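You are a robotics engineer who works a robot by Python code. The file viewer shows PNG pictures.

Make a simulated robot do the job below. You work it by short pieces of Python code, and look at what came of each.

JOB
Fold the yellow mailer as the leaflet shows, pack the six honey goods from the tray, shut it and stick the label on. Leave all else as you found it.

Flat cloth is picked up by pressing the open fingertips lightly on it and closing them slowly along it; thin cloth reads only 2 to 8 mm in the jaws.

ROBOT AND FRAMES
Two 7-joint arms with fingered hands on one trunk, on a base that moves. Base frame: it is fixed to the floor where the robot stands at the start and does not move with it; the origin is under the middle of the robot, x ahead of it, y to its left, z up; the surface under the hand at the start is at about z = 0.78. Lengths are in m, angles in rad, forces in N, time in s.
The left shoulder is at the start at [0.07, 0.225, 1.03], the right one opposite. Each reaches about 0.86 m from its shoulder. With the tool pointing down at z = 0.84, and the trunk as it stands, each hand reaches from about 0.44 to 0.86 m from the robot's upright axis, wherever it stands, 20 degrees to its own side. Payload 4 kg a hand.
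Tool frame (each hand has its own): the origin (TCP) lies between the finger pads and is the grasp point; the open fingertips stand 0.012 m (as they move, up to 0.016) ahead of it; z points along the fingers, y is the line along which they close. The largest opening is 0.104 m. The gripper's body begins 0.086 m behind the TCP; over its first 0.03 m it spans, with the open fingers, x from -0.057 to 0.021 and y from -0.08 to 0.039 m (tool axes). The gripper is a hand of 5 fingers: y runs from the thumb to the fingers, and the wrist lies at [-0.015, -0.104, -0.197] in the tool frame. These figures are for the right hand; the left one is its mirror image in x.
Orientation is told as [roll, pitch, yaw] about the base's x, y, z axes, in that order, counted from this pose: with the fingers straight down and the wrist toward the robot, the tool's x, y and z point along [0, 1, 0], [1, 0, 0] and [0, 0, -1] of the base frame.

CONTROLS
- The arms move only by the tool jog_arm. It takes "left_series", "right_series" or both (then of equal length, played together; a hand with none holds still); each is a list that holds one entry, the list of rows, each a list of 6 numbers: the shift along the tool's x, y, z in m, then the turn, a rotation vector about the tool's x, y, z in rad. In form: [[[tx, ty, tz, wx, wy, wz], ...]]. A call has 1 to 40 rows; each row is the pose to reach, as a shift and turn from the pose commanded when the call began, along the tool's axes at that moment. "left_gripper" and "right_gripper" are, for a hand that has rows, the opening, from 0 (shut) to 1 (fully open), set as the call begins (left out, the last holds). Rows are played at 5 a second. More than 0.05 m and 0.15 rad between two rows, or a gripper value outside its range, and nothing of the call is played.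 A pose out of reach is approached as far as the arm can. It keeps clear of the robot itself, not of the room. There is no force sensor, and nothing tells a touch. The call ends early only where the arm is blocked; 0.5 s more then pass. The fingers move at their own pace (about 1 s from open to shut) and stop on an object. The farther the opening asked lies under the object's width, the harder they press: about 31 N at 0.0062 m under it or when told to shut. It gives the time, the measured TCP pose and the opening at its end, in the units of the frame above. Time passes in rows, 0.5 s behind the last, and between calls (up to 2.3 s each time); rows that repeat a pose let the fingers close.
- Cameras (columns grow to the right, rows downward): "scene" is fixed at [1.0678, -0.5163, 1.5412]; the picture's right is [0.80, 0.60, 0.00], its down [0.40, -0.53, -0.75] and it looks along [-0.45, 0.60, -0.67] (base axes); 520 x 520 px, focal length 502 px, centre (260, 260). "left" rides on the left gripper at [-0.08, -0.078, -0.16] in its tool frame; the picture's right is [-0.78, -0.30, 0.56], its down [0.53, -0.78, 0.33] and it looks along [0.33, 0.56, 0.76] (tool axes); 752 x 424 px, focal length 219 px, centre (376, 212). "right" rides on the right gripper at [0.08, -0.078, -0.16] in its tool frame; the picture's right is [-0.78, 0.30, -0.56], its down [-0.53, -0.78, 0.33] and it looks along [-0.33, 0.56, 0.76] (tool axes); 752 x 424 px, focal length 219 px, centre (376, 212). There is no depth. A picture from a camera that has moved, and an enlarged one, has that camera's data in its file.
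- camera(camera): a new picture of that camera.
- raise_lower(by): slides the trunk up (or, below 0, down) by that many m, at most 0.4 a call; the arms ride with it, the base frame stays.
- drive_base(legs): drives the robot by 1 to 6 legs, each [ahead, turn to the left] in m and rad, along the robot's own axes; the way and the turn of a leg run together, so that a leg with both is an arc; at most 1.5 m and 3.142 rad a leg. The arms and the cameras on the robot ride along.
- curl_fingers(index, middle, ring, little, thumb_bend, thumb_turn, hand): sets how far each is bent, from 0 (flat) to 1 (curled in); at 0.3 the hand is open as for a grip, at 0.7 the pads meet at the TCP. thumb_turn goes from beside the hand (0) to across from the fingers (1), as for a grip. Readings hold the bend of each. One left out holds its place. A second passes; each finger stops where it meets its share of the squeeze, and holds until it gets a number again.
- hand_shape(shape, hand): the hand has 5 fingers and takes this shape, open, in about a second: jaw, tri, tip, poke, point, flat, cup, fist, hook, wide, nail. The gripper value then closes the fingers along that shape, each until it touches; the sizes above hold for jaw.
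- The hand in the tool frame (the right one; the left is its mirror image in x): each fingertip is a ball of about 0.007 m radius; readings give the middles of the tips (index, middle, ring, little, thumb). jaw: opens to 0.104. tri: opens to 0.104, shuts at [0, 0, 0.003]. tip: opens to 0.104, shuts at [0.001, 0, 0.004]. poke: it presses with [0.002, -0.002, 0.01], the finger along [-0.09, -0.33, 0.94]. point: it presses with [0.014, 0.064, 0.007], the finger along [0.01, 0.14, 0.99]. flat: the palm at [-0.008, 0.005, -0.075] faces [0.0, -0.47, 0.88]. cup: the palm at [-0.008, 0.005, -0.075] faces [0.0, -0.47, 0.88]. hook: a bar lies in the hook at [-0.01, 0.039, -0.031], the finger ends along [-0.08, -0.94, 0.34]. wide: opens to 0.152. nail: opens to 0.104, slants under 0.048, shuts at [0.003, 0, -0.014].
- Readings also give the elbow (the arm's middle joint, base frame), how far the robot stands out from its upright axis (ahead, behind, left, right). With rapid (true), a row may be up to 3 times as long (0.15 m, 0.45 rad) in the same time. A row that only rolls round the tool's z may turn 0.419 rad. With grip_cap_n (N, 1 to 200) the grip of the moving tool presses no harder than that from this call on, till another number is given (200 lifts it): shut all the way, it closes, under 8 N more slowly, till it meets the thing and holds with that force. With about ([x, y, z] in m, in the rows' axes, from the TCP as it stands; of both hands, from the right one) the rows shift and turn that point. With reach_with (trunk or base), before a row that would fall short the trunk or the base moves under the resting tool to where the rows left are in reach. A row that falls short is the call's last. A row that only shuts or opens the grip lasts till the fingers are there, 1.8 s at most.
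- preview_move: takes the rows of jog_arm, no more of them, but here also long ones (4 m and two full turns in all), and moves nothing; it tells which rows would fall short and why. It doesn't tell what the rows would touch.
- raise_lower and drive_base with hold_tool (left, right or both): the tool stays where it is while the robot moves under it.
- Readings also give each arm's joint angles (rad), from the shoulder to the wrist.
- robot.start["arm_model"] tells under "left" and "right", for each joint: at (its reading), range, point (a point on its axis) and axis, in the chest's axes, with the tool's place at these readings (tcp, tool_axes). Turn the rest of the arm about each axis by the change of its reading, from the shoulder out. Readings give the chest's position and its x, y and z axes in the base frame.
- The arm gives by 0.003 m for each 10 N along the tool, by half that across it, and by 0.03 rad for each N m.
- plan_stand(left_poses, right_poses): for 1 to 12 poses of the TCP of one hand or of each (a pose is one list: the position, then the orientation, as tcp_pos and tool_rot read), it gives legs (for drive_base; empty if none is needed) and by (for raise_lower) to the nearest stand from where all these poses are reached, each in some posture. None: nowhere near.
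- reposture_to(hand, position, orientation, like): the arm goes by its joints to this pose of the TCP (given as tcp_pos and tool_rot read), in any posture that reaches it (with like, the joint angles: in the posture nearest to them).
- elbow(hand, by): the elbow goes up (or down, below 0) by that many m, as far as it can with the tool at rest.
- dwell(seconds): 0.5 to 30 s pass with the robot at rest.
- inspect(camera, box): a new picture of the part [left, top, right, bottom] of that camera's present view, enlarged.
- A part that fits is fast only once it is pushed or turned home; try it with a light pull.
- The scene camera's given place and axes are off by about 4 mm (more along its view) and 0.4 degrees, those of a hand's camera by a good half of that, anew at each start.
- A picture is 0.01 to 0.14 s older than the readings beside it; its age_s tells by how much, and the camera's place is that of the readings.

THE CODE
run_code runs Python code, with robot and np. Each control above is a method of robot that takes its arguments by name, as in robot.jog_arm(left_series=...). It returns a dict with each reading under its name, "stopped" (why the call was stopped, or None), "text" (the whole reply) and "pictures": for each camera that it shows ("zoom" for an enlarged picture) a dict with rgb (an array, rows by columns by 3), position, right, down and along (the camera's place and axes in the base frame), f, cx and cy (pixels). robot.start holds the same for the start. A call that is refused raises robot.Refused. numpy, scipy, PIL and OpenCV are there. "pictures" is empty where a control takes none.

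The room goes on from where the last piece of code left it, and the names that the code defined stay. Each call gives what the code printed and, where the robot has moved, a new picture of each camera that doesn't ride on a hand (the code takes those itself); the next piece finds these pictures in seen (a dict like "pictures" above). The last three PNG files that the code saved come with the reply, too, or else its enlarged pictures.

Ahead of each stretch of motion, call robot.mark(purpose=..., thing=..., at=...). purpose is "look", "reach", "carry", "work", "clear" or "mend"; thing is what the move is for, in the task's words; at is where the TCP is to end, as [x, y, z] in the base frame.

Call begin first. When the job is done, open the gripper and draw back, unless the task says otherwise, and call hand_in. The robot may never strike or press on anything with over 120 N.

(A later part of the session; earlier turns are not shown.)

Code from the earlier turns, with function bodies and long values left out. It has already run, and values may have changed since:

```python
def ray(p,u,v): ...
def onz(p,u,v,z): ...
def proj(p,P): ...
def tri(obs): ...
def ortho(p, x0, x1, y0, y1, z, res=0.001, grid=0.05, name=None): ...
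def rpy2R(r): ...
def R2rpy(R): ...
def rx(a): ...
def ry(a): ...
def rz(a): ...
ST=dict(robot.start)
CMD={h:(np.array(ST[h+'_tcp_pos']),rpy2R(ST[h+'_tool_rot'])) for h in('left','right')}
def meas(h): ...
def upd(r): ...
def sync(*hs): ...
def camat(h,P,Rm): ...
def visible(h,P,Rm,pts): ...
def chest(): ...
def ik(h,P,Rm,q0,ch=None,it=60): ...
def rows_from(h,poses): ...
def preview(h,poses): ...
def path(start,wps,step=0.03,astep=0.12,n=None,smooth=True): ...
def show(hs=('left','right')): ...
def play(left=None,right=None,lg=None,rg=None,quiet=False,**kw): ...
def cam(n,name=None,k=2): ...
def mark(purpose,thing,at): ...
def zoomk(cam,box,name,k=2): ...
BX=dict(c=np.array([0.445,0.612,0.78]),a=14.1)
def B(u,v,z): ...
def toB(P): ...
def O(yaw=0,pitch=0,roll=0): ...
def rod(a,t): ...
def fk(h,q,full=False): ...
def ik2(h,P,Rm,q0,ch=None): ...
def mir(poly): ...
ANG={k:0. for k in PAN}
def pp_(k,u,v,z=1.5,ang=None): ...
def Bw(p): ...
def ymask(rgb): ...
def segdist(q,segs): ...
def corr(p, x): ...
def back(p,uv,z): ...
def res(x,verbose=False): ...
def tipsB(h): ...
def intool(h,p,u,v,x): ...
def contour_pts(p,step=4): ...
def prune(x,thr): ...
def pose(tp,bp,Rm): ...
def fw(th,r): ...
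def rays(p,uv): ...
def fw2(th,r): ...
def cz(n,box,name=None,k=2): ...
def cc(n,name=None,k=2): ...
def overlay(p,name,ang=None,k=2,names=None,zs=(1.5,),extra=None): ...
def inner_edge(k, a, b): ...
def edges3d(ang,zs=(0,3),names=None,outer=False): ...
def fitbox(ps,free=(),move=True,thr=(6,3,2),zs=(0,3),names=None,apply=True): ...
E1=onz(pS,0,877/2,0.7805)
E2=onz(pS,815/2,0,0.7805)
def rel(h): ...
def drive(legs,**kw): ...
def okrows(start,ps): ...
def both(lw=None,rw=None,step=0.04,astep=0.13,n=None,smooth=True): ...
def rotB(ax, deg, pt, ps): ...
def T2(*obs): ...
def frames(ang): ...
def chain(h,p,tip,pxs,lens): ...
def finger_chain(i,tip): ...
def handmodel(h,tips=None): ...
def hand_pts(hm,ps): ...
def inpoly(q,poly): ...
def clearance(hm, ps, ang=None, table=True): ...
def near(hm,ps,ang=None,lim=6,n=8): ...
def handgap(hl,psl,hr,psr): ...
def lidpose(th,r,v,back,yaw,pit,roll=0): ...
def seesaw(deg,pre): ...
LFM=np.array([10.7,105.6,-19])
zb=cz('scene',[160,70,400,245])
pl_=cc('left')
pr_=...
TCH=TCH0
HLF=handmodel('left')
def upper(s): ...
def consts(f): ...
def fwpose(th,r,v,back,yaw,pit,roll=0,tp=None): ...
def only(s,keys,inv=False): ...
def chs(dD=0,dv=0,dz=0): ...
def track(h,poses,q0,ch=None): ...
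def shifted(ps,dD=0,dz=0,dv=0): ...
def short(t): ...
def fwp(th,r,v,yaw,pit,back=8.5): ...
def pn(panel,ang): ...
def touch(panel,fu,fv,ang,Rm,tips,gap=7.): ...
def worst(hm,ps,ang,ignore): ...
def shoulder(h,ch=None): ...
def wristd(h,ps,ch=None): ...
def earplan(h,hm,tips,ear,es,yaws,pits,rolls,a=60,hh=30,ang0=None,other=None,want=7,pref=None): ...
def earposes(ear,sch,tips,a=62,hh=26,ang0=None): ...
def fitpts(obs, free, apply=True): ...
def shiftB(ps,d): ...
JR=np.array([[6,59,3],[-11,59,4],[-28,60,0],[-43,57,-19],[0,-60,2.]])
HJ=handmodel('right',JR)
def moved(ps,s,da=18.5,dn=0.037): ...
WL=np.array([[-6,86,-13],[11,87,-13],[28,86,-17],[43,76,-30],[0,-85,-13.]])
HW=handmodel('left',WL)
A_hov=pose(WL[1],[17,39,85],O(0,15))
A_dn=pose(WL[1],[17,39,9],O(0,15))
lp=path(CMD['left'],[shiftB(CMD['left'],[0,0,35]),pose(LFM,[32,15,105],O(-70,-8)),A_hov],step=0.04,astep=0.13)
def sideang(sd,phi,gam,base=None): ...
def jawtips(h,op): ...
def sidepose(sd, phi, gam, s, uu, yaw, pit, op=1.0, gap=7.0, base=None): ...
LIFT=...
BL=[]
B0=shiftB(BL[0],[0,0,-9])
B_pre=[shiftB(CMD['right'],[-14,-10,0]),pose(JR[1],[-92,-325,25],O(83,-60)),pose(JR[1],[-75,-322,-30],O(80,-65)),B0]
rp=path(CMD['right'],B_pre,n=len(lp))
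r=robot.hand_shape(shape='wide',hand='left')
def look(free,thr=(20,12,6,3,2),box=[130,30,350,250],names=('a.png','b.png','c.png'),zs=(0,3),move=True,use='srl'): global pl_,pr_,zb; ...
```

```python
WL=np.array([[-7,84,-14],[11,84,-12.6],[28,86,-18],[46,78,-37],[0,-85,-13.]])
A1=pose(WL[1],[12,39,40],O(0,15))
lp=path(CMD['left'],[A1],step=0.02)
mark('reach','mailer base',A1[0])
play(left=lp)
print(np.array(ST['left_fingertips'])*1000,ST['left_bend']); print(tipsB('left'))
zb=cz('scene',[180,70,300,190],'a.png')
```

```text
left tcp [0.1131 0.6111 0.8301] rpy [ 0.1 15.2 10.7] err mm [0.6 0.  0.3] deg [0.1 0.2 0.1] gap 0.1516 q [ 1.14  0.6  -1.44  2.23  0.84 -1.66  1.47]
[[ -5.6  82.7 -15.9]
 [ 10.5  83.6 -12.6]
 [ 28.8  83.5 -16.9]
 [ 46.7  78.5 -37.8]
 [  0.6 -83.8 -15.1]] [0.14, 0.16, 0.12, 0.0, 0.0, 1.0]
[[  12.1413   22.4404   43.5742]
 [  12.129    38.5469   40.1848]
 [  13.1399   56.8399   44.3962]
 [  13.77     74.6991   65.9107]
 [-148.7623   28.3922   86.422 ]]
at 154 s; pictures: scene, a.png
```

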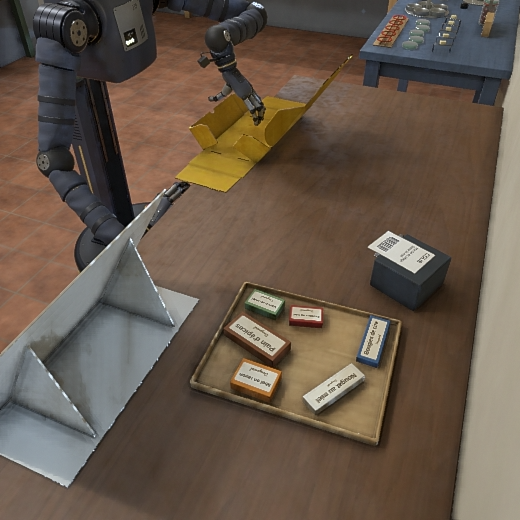

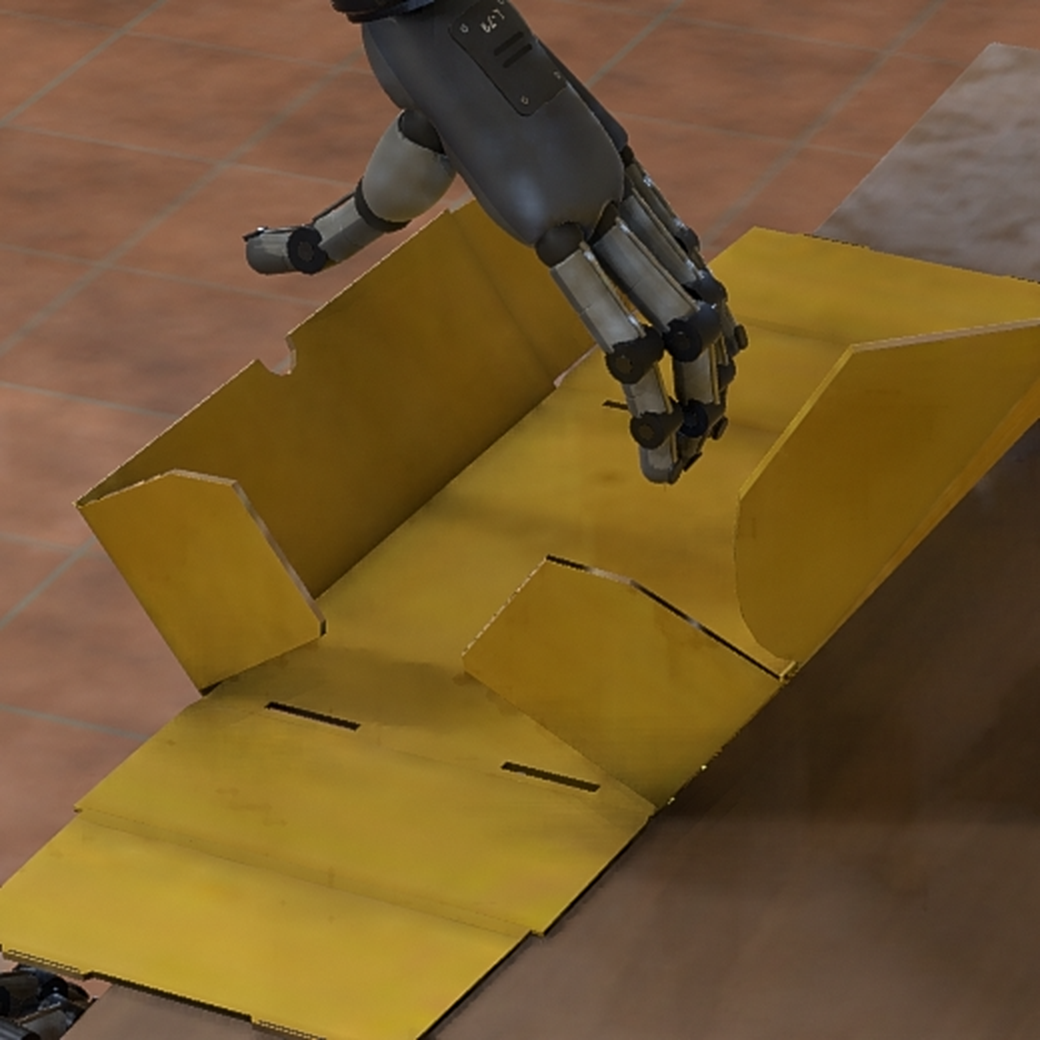

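```python
WL=np.array(ST['left_fingertips'])*1000
A2=pose(WL[1],[4,39,3],O(0,25))
lp=path(CMD['left'],[pose(WL[1],[4,39,20],O(0,24)),A2],step=0.01,astep=0.06)
print(short(preview('left',lp)),np.round(toB(A2[0]+A2[1]@WL[4]/1000)))
mark('reach','mailer base',A2[0])
play(left=lp)
print(np.array(ST['left_fingertips'])*1000); print(tipsB('left'))
zb=cz('scene',[180,70,300,190],'a.png')
```

```text
every row is in reach [-147.   29.   76.]
left tcp [0.1092 0.6119 0.8121] rpy [ 0.3 24.  10.9] err mm [1.4 1.2 5. ] deg [ 0.4 -0.9  0.2] gap 0.1519 q [ 1.12  0.59 -1.42  2.11  0.97 -1.64  1.39]
[[ -5.6  82.7 -15.9]
 [ 11.   81.9 -14.3]
 [ 28.8  83.5 -16.9]
 [ 46.7  78.5 -37.8]
 [  0.6 -83.8 -15.1]]
[[   6.5048   24.2195   12.7526]
 [   5.0646   40.8195   11.6923]
 [   7.5214   58.6202   13.4977]
 [  11.3945   76.4373   34.7055]
 [-145.9373   29.5771   79.7902]]
at 155 s; pictures: scene, a.png
```

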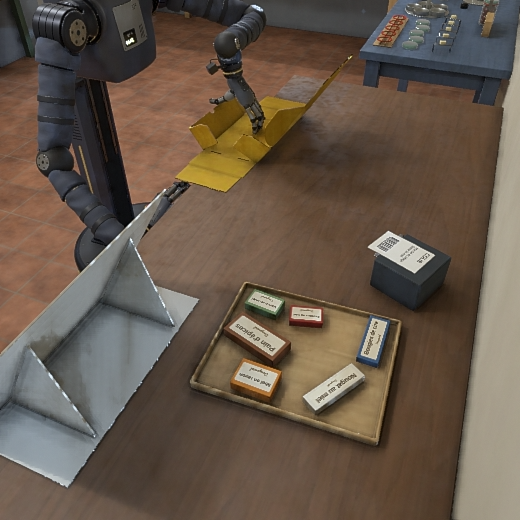

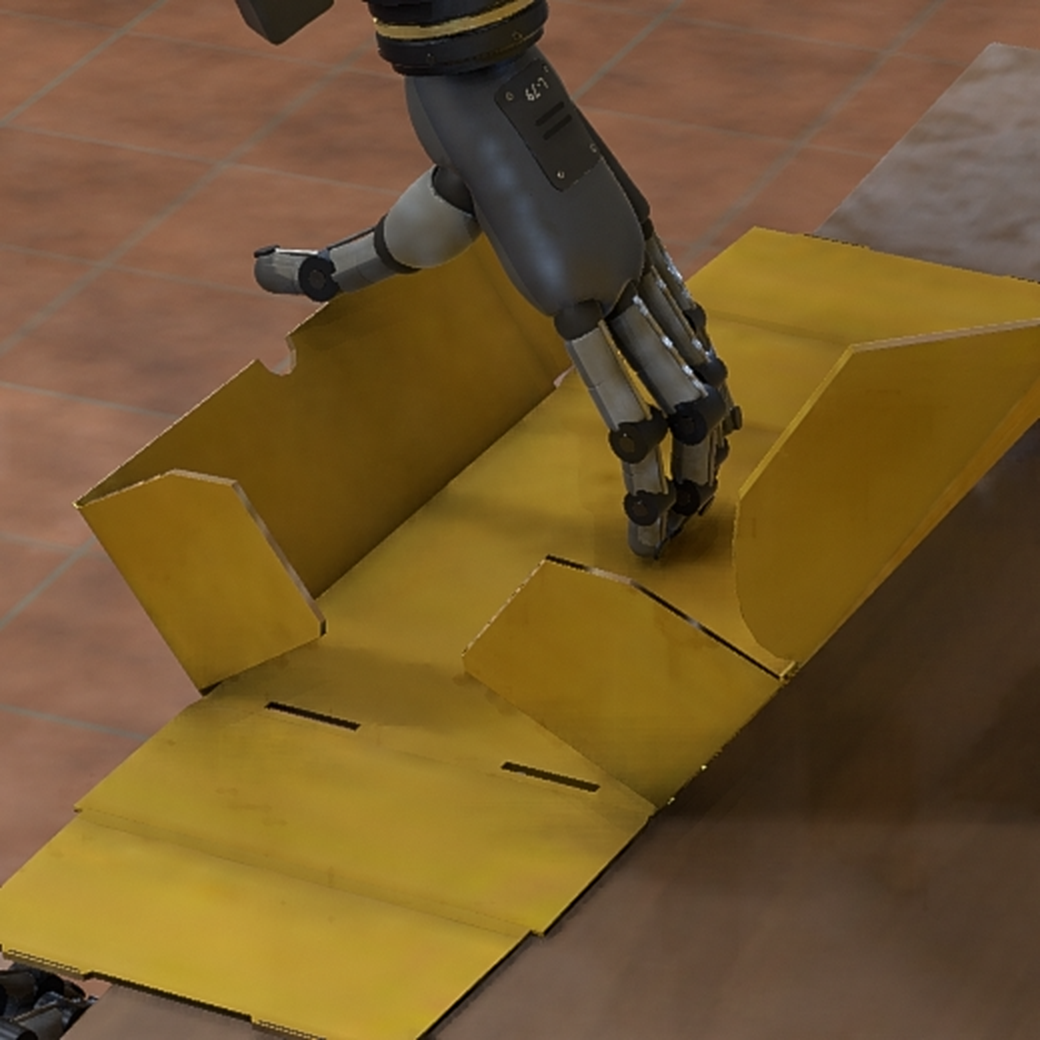

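```python
def liftposes(sd,L,op=1.0):
    return [sidepose(sd,phi,gam,s,uu,y,p,op=op,gap=g)[0] for phi,gam,s,uu,y,p,g in L]
LIFT=((8,0,50,-66,80,-65,13),(28,0,53,-66,81,-65,9),(50,0,55,-60,83,-65,7),(70,0,57,-40,85,-65,7),(89,0,58,-18,86,-65,7))
BL=liftposes('R',LIFT)
rp=path(CMD['right'],BL[:3],step=0.018)
Lh=(CMD['left'][0]+np.array([0,0,-0.003]),CMD['left'][1])
print(len(rp),short(preview('right',rp)))
mark('work','mailer right side wall',rp[-1][0])
play(left=[Lh],right=rp)
ANG['outR']=50
look(('back','front','outR','stripR'),thr=(20,12,6,3,2),box=[130,60,310,240])
```

```text
9 every row is in reach
left tcp [0.1082 0.6112 0.8108] rpy [ 0.3 23.  10.9] err mm [0.4 0.5 6.7] deg [ 0.7 -1.9  0.2] gap 0.1519 q [ 1.13  0.59 -1.44  2.12  0.96 -1.63  1.41]
right tcp [0.1611 0.3298 0.8319] rpy [ -0.5 -64.8  94. ] err mm [-2.   0.6 -0.5] deg [-0.2 -0.2 -0. ] gap 0.1022 q [-0.19  0.54  0.15  1.64 -0.8   1.48  1.5 ]
fit dxy,da [-0.47  0.23 -0.26] {'back': 54.6, 'front': 56.2, 'outR': 52.5, 'stripR': -4.4} n [186, 313] of [304, 548] med 0.42
box [0.1884 0.597  0.7802] 10.31 edge u -21.0 -59.0 {'front': 56.2, 'back': 54.6, 'lid': 1.7, 'earFR': 79.0, 'earBR': 77.0, 'outR': 52.5, 'stripR': -4.4, 'dustR': 40.9}
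at 158 s; pictures: scene, a.png, b.png, c.png
```

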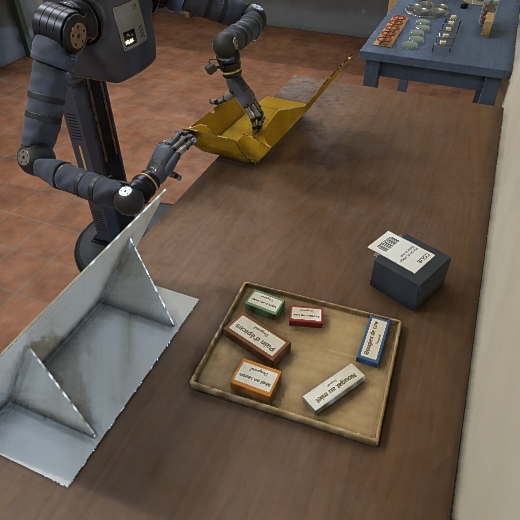

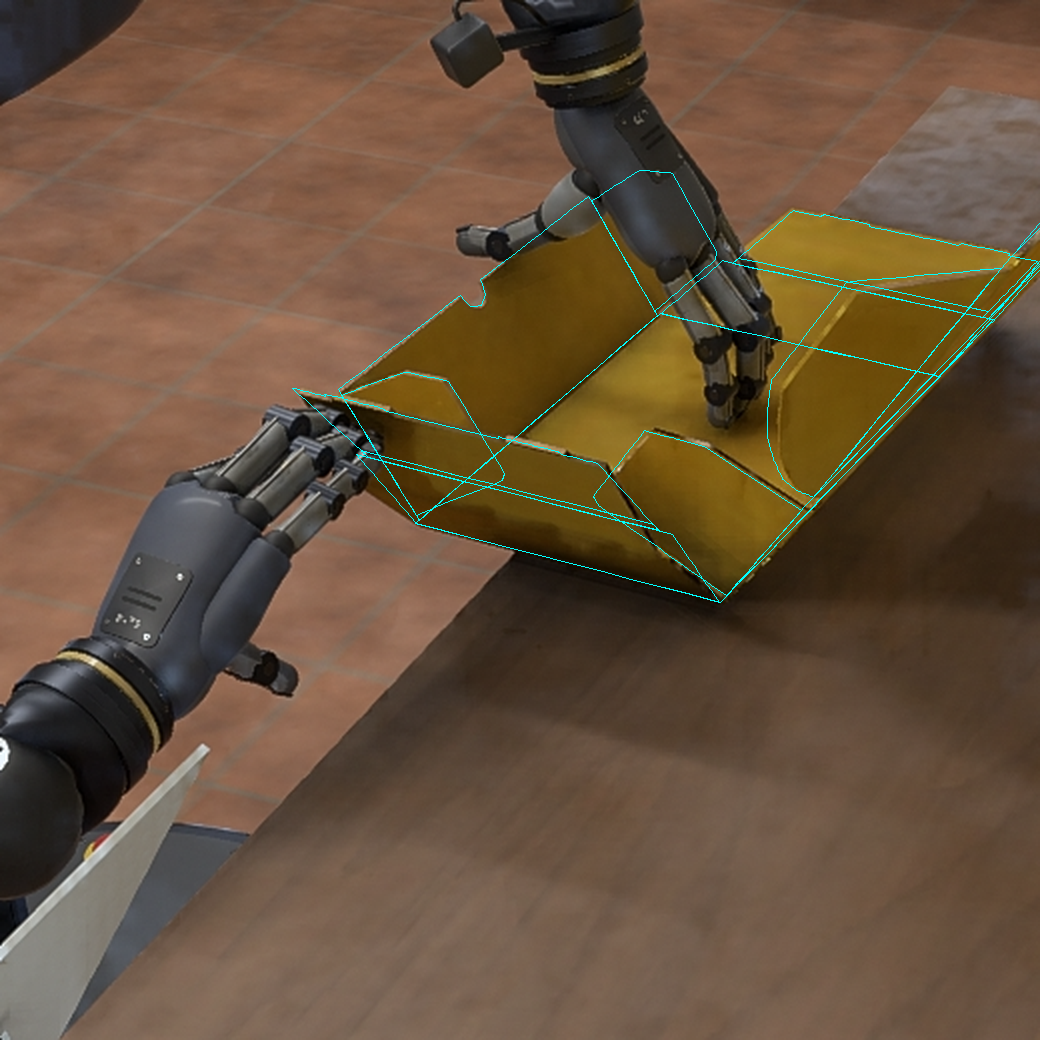

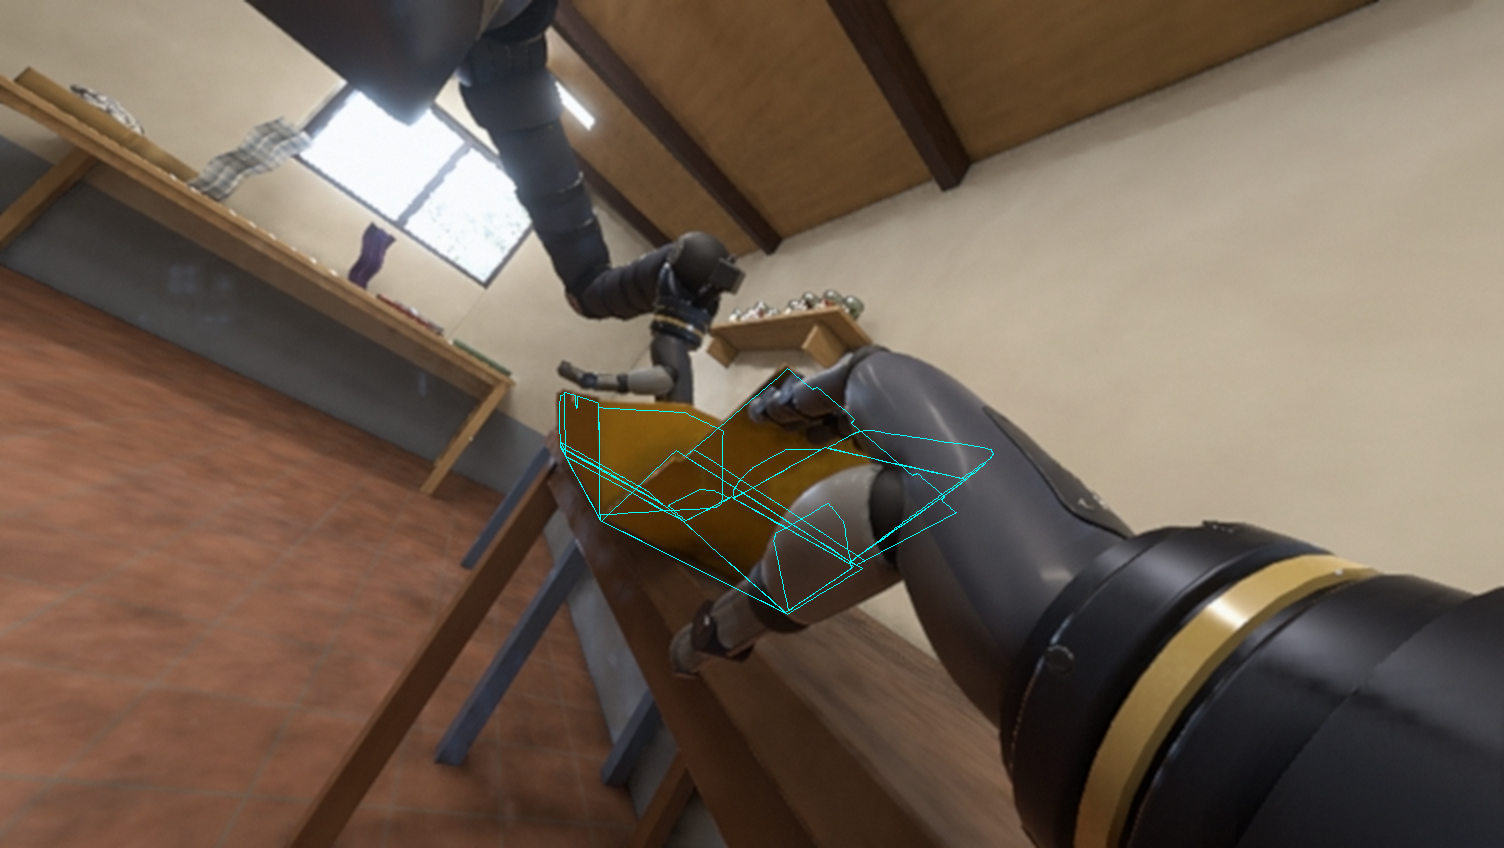

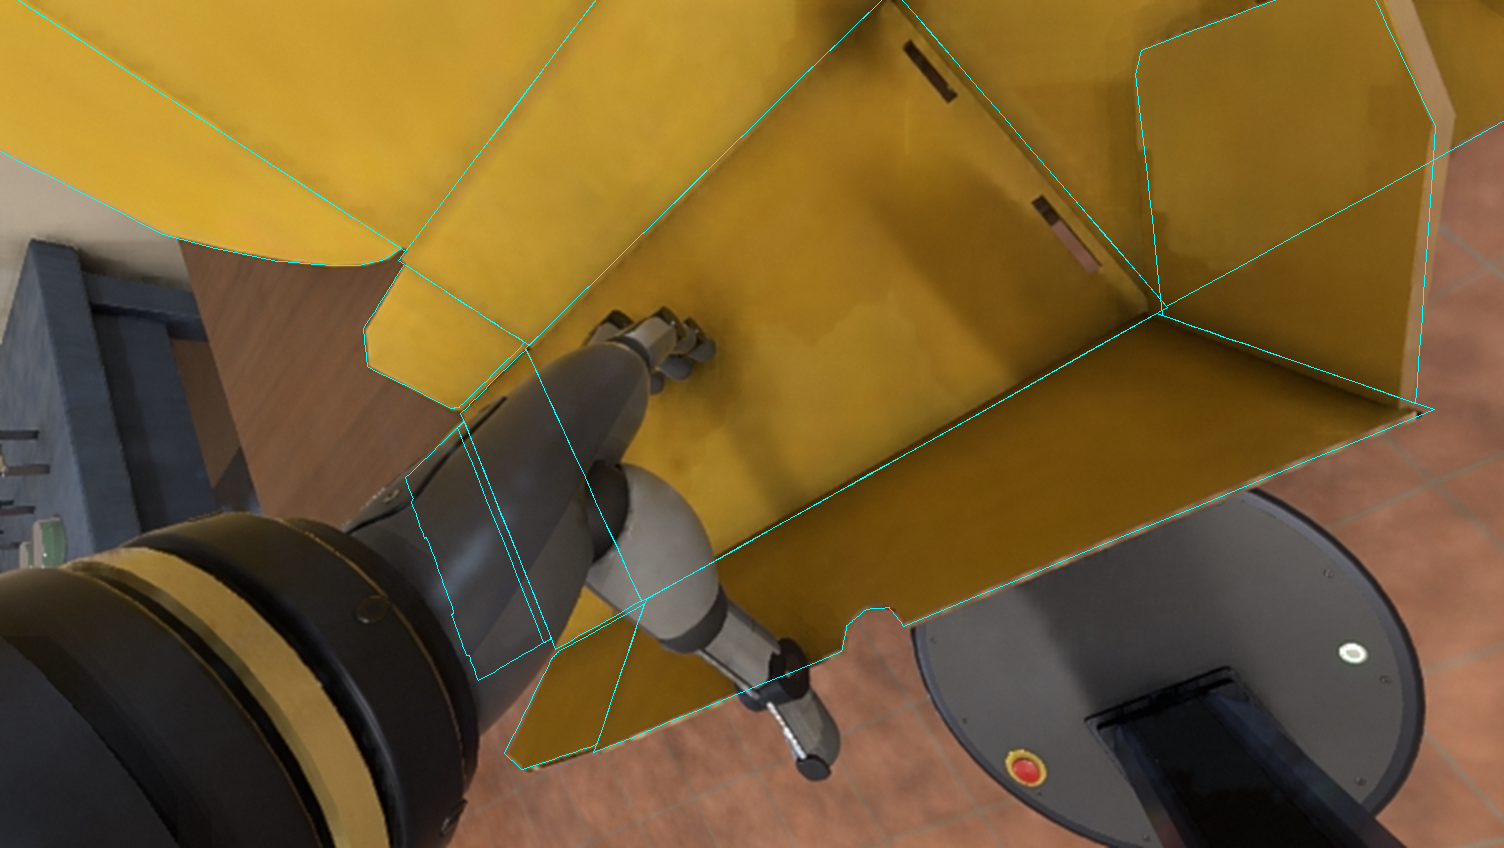

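```python
ANG.update(outR=50,stripR=0)
BL=liftposes('R',LIFT)
rp=path(CMD['right'],BL[3:],step=0.02)
print(len(rp),short(preview('right',rp)))
mark('work','mailer right side wall',rp[-1][0])
play(right=rp)
ANG.update(outR=88,earFR=90,earBR=90)
look(('back','front','outR'),thr=(20,12,6,3,2),box=[130,50,310,230]); print(tipsB('right')[:3],tipsB('left')[4])
```

```text
6 every row is in reach
right tcp [0.1881 0.4217 0.8746] rpy [ -0.6 -64.8  96.8] err mm [-0.8  0.4  1. ] deg [-0.2 -0.3  0. ] gap 0.103 q [ 0.01  0.48 -0.03  1.73 -0.91  1.31  1.66]
fit dxy,da [ 0.33 -0.55  0.16] {'back': 54.1, 'front': 56.1, 'outR': 89.9} n [192, 72, 341] of [325, 208, 687] med 0.4
box [0.1887 0.5965 0.7802] 10.47 edge u -21.0 -58.0 {'front': 56.1, 'back': 54.1, 'lid': 1.7, 'earFR': 90.0, 'earBR': 90.0, 'outR': 89.9, 'dustR': 40.9}
[[ -36.5166 -144.9152  141.0382]
 [ -19.3023 -143.6477  146.4496]
 [  -2.3378 -148.8136  147.8163]] [-147.36     28.8468   77.3161]
at 160 s; pictures: scene, a.png, b.png, c.png
```

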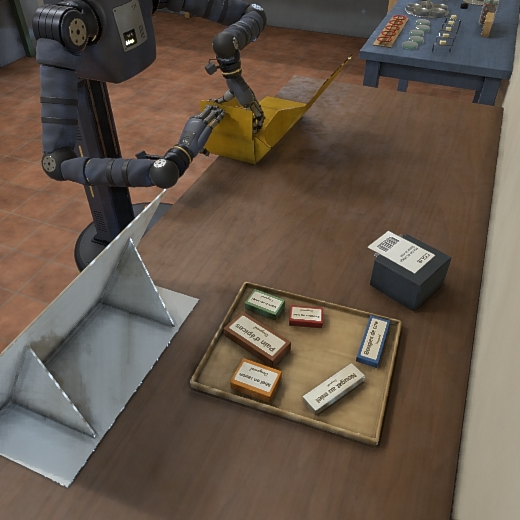

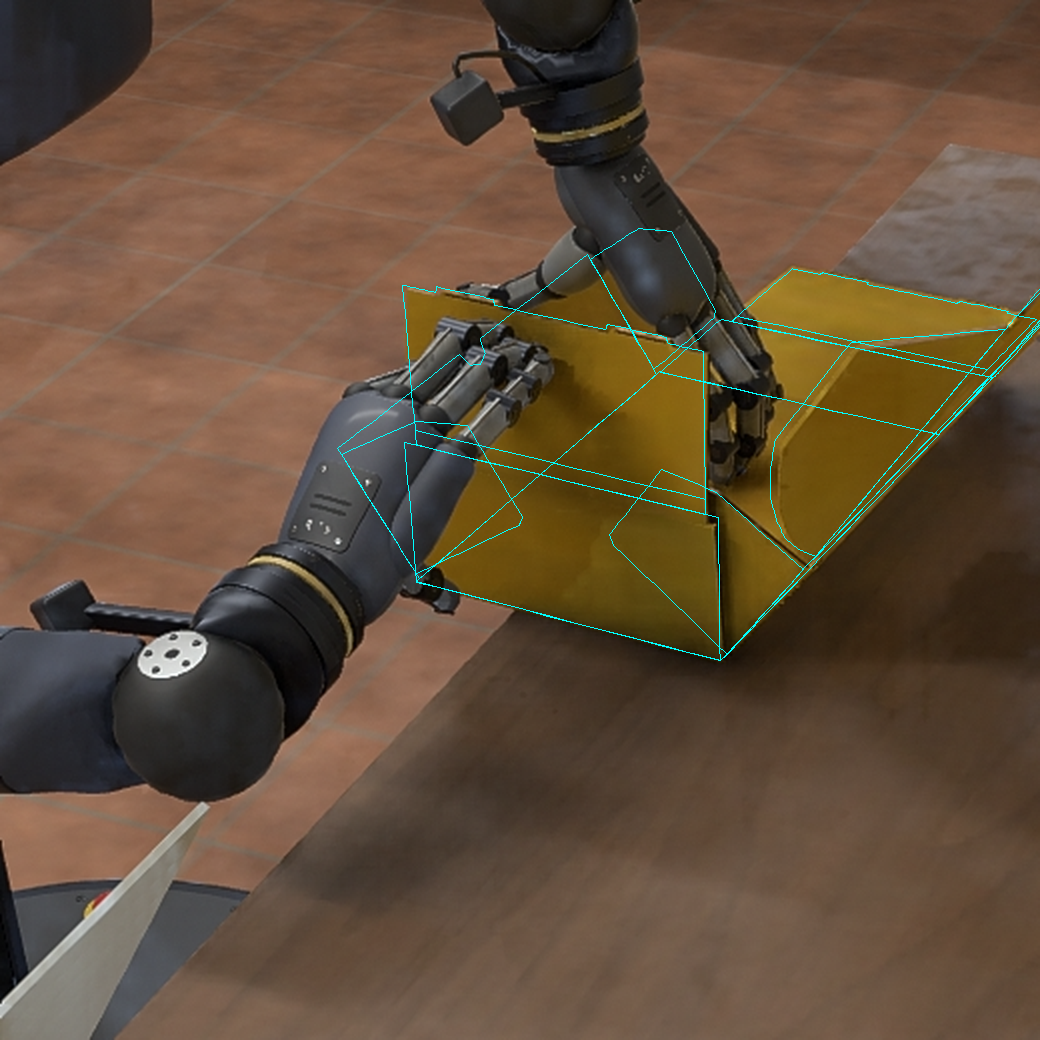

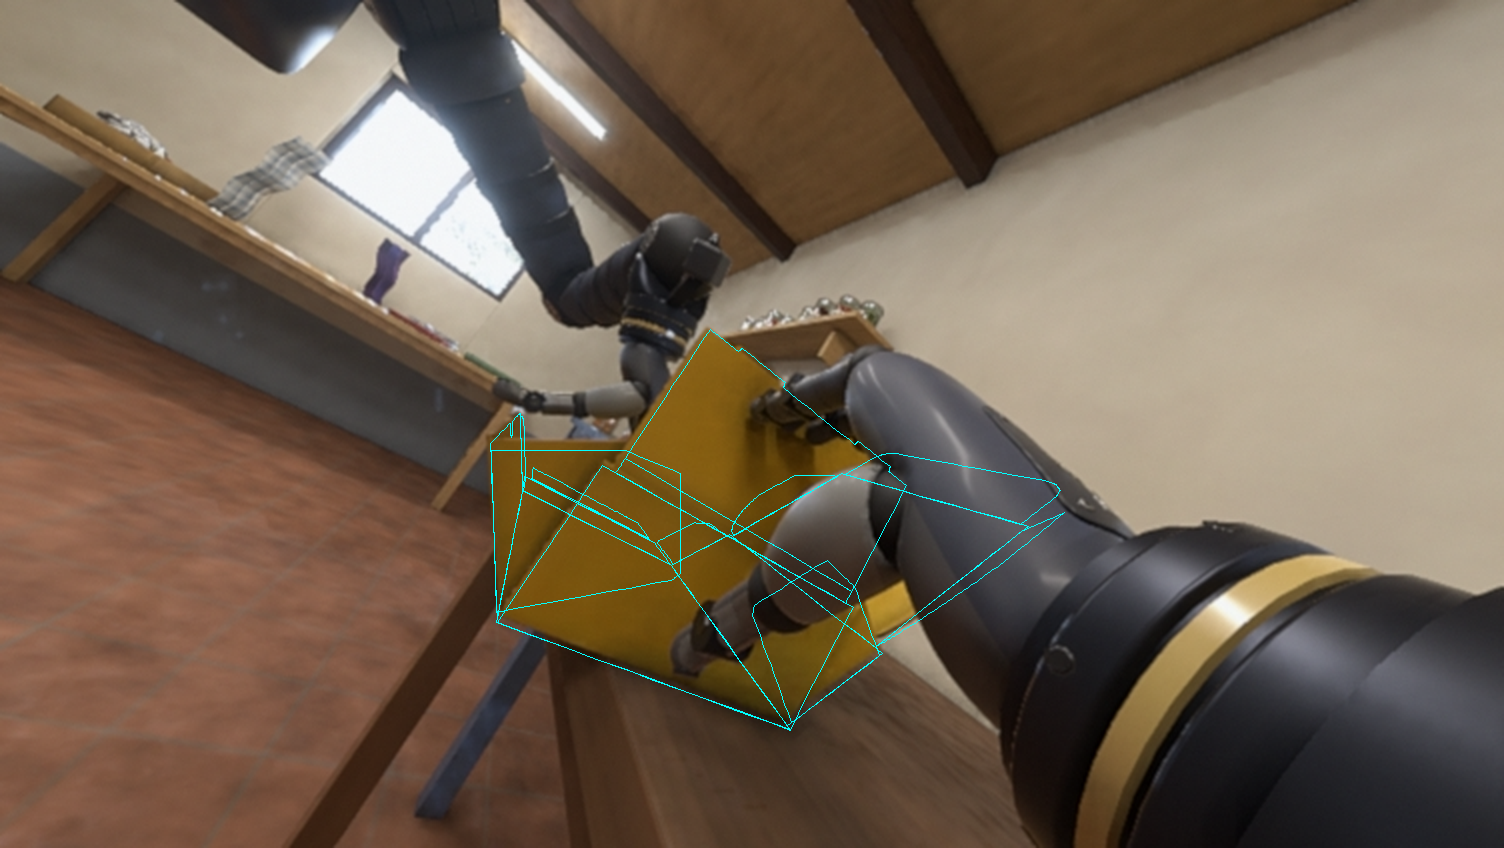

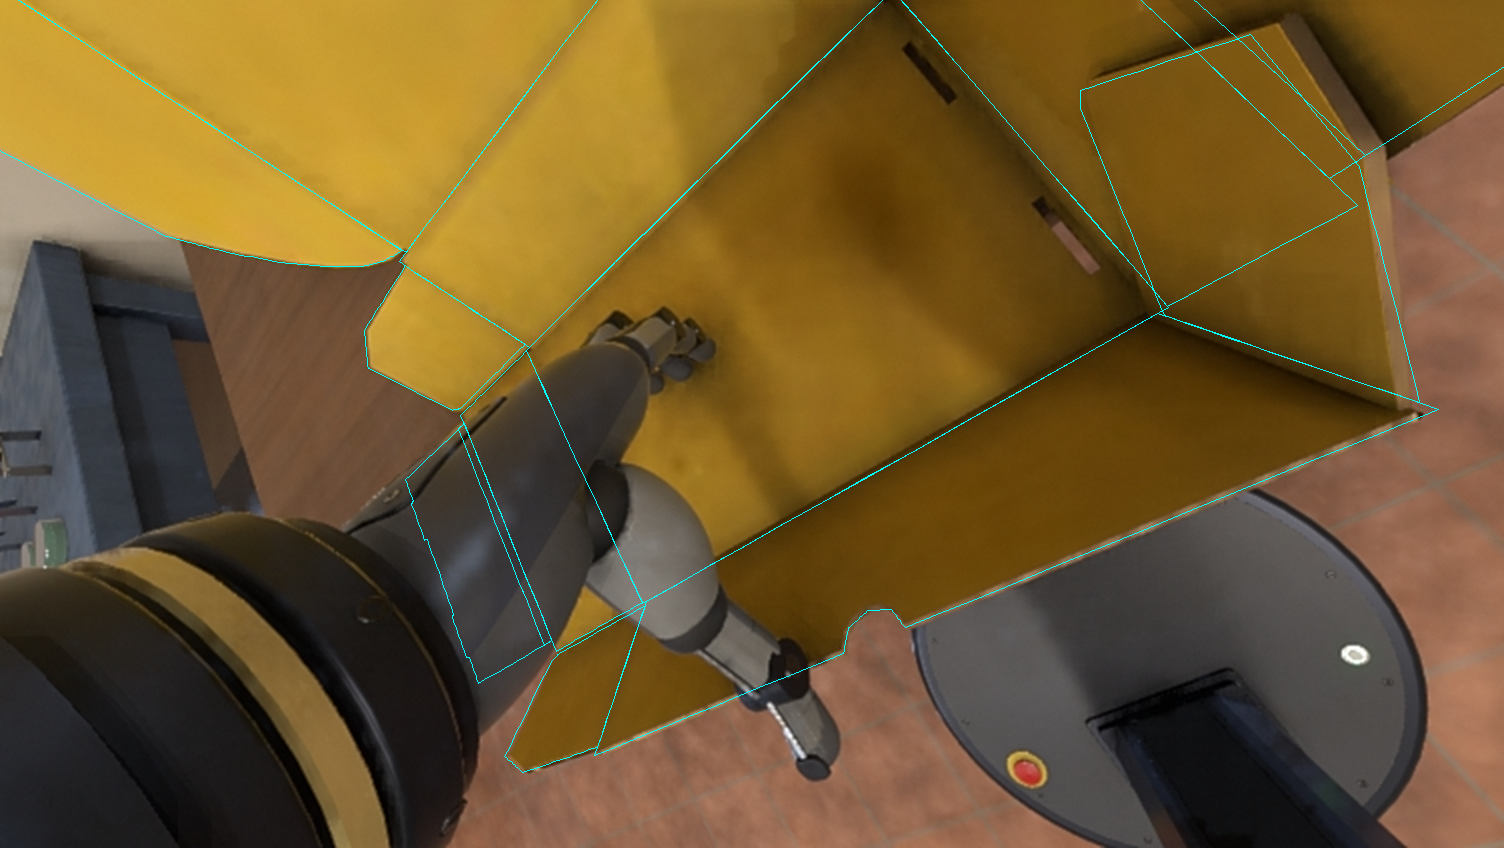

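```python
def onplane(p,px,py,P0,n):
    o,d=p['position'],None
    r_=ray(p,px/2,py/2); d=r_[1] if isinstance(r_,tuple) else r_
    o=np.array(o); return o+d*((P0-o)@n)/(d@n)
Pl,Rl=meas('left'); Pr,Rr_=meas('right')
print('bend0 via right cam')
for nm,q in (('tip',(505,388)),('IP',(535,402)),('MCP',(585,403)),('base',(640,398))):
    X=onplane(pr_,*q,Pl,Rl[:,0]); print(nm,np.round(toB(X)),np.round(Rl.T@(X-Pl)*1000))
print('bend0 own cam')
for nm,q in (('tip',(815,745)),('IP',(785,680)),('MCP',(700,620)),('base',(610,510))):
    X=onplane(pl_,*q,Pl,Rl[:,0]); print(nm,np.round(toB(X)),np.round(Rl.T@(X-Pl)*1000))
print('bend.3 own cam')
for nm,q in (('tip',(688,655)),('IP',(715,630)),('MCP',(768,595)),('base',(885,505))):
    X=onplane(pr_,*q,Pr,Rr_[:,0]); print(nm,np.round(Rr_.T@(X-Pr)*1000))
print(TCH if 'TCH' in globals() else None)
print(np.round(pp_('front',-163.8,29)))
cz('right',[220,160,340,240],'a.png');
```

```text
bend0 via right cam
tip [-148.   28.   81.] [ -0. -85. -19.]
IP [-126.   28.   84.] [ -0. -66. -29.]
MCP [-96.  28. 103.] [ -0. -46. -59.]
base [-62.  28. 130.] [ -0. -26. -97.]
bend0 own cam
tip [-147.   28.   76.] [ -0. -83. -14.]
IP [-128.   28.   74.] [  0. -64. -19.]
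MCP [-98.  28.  98.] [  0. -46. -53.]
base [-61.  29. 111.] [ -0. -18. -80.]
bend.3 own cam
tip [  0. -58.   5.]
IP [ -0. -49.  -9.]
MCP [ -0. -37. -36.]
base [ -0. -14. -80.]
[[ 41.3     57.4    -47.    ]
 [ 37.9635  41.2218 -58.2753]
 [ 29.3324  16.0573 -72.1409]
 [ -1.4349 -16.526  -80.0646]]
[-130.   29.   65.]
at 160 s; pictures: a.png
```

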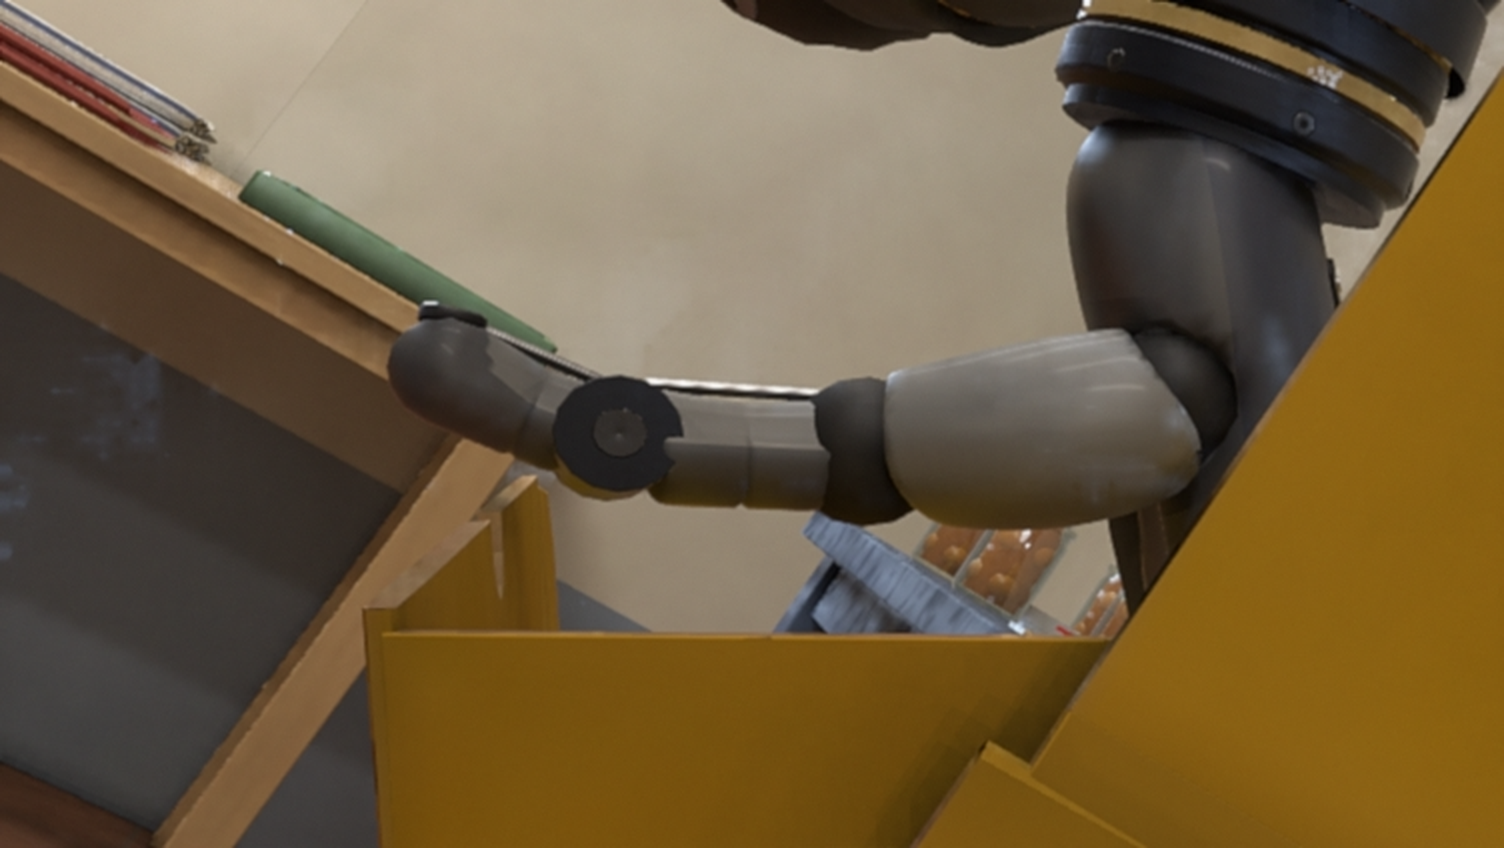

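```python
L=((90,16,62,-18,86,-63,7),(90,36,63,-18,86,-58,7))
W=liftposes('R',L)
rp=path(CMD['right'],W,step=0.012)
print(len(rp),short(preview('right',rp)),np.round(toB(W[-1][0]+W[-1][1]@JR[1]/1000)))
mark('work','mailer right inner wall',rp[-1][0])
play(right=rp)
ANG.update(outR=98,stripR=10,inR=10,earFR=100,earBR=100)
look(('back','front','outR','stripR'),thr=(20,12,6,3,2),box=[130,50,310,230]); print(tipsB('right')[:3])
```

```text
4 every row is in reach [ -18. -101.  143.]
right tcp [0.1811 0.4581 0.8754] rpy [ -0.7 -58.2  96.9] err mm [-1.3  0.3  0.2] deg [ 0.2 -0.4 -0.2] gap 0.1031 q [ 0.05  0.5  -0.13  1.83 -1.04  1.18  1.76]
fit dxy,da [-0.45  0.72  0.04] {'back': 53.5, 'front': 58.6, 'outR': 106.1, 'stripR': -6.5} n [173, 84, 294] of [301, 230, 653] med 0.38
box [0.1883 0.5972 0.7802] 10.51 edge u -21.0 -58.0 {'front': 58.6, 'back': 53.5, 'lid': 1.7, 'earFR': 100.0, 'earBR': 100.0, 'outR': 106.1, 'stripR': -6.5, 'inR': 10.0, 'dustR': 40.9}
[[ -36.2353 -103.3938  138.4437]
 [ -19.814  -101.805   144.5841]
 [  -2.0241 -106.5741  145.4299]]
at 161 s; pictures: scene, a.png, b.png, c.png
```

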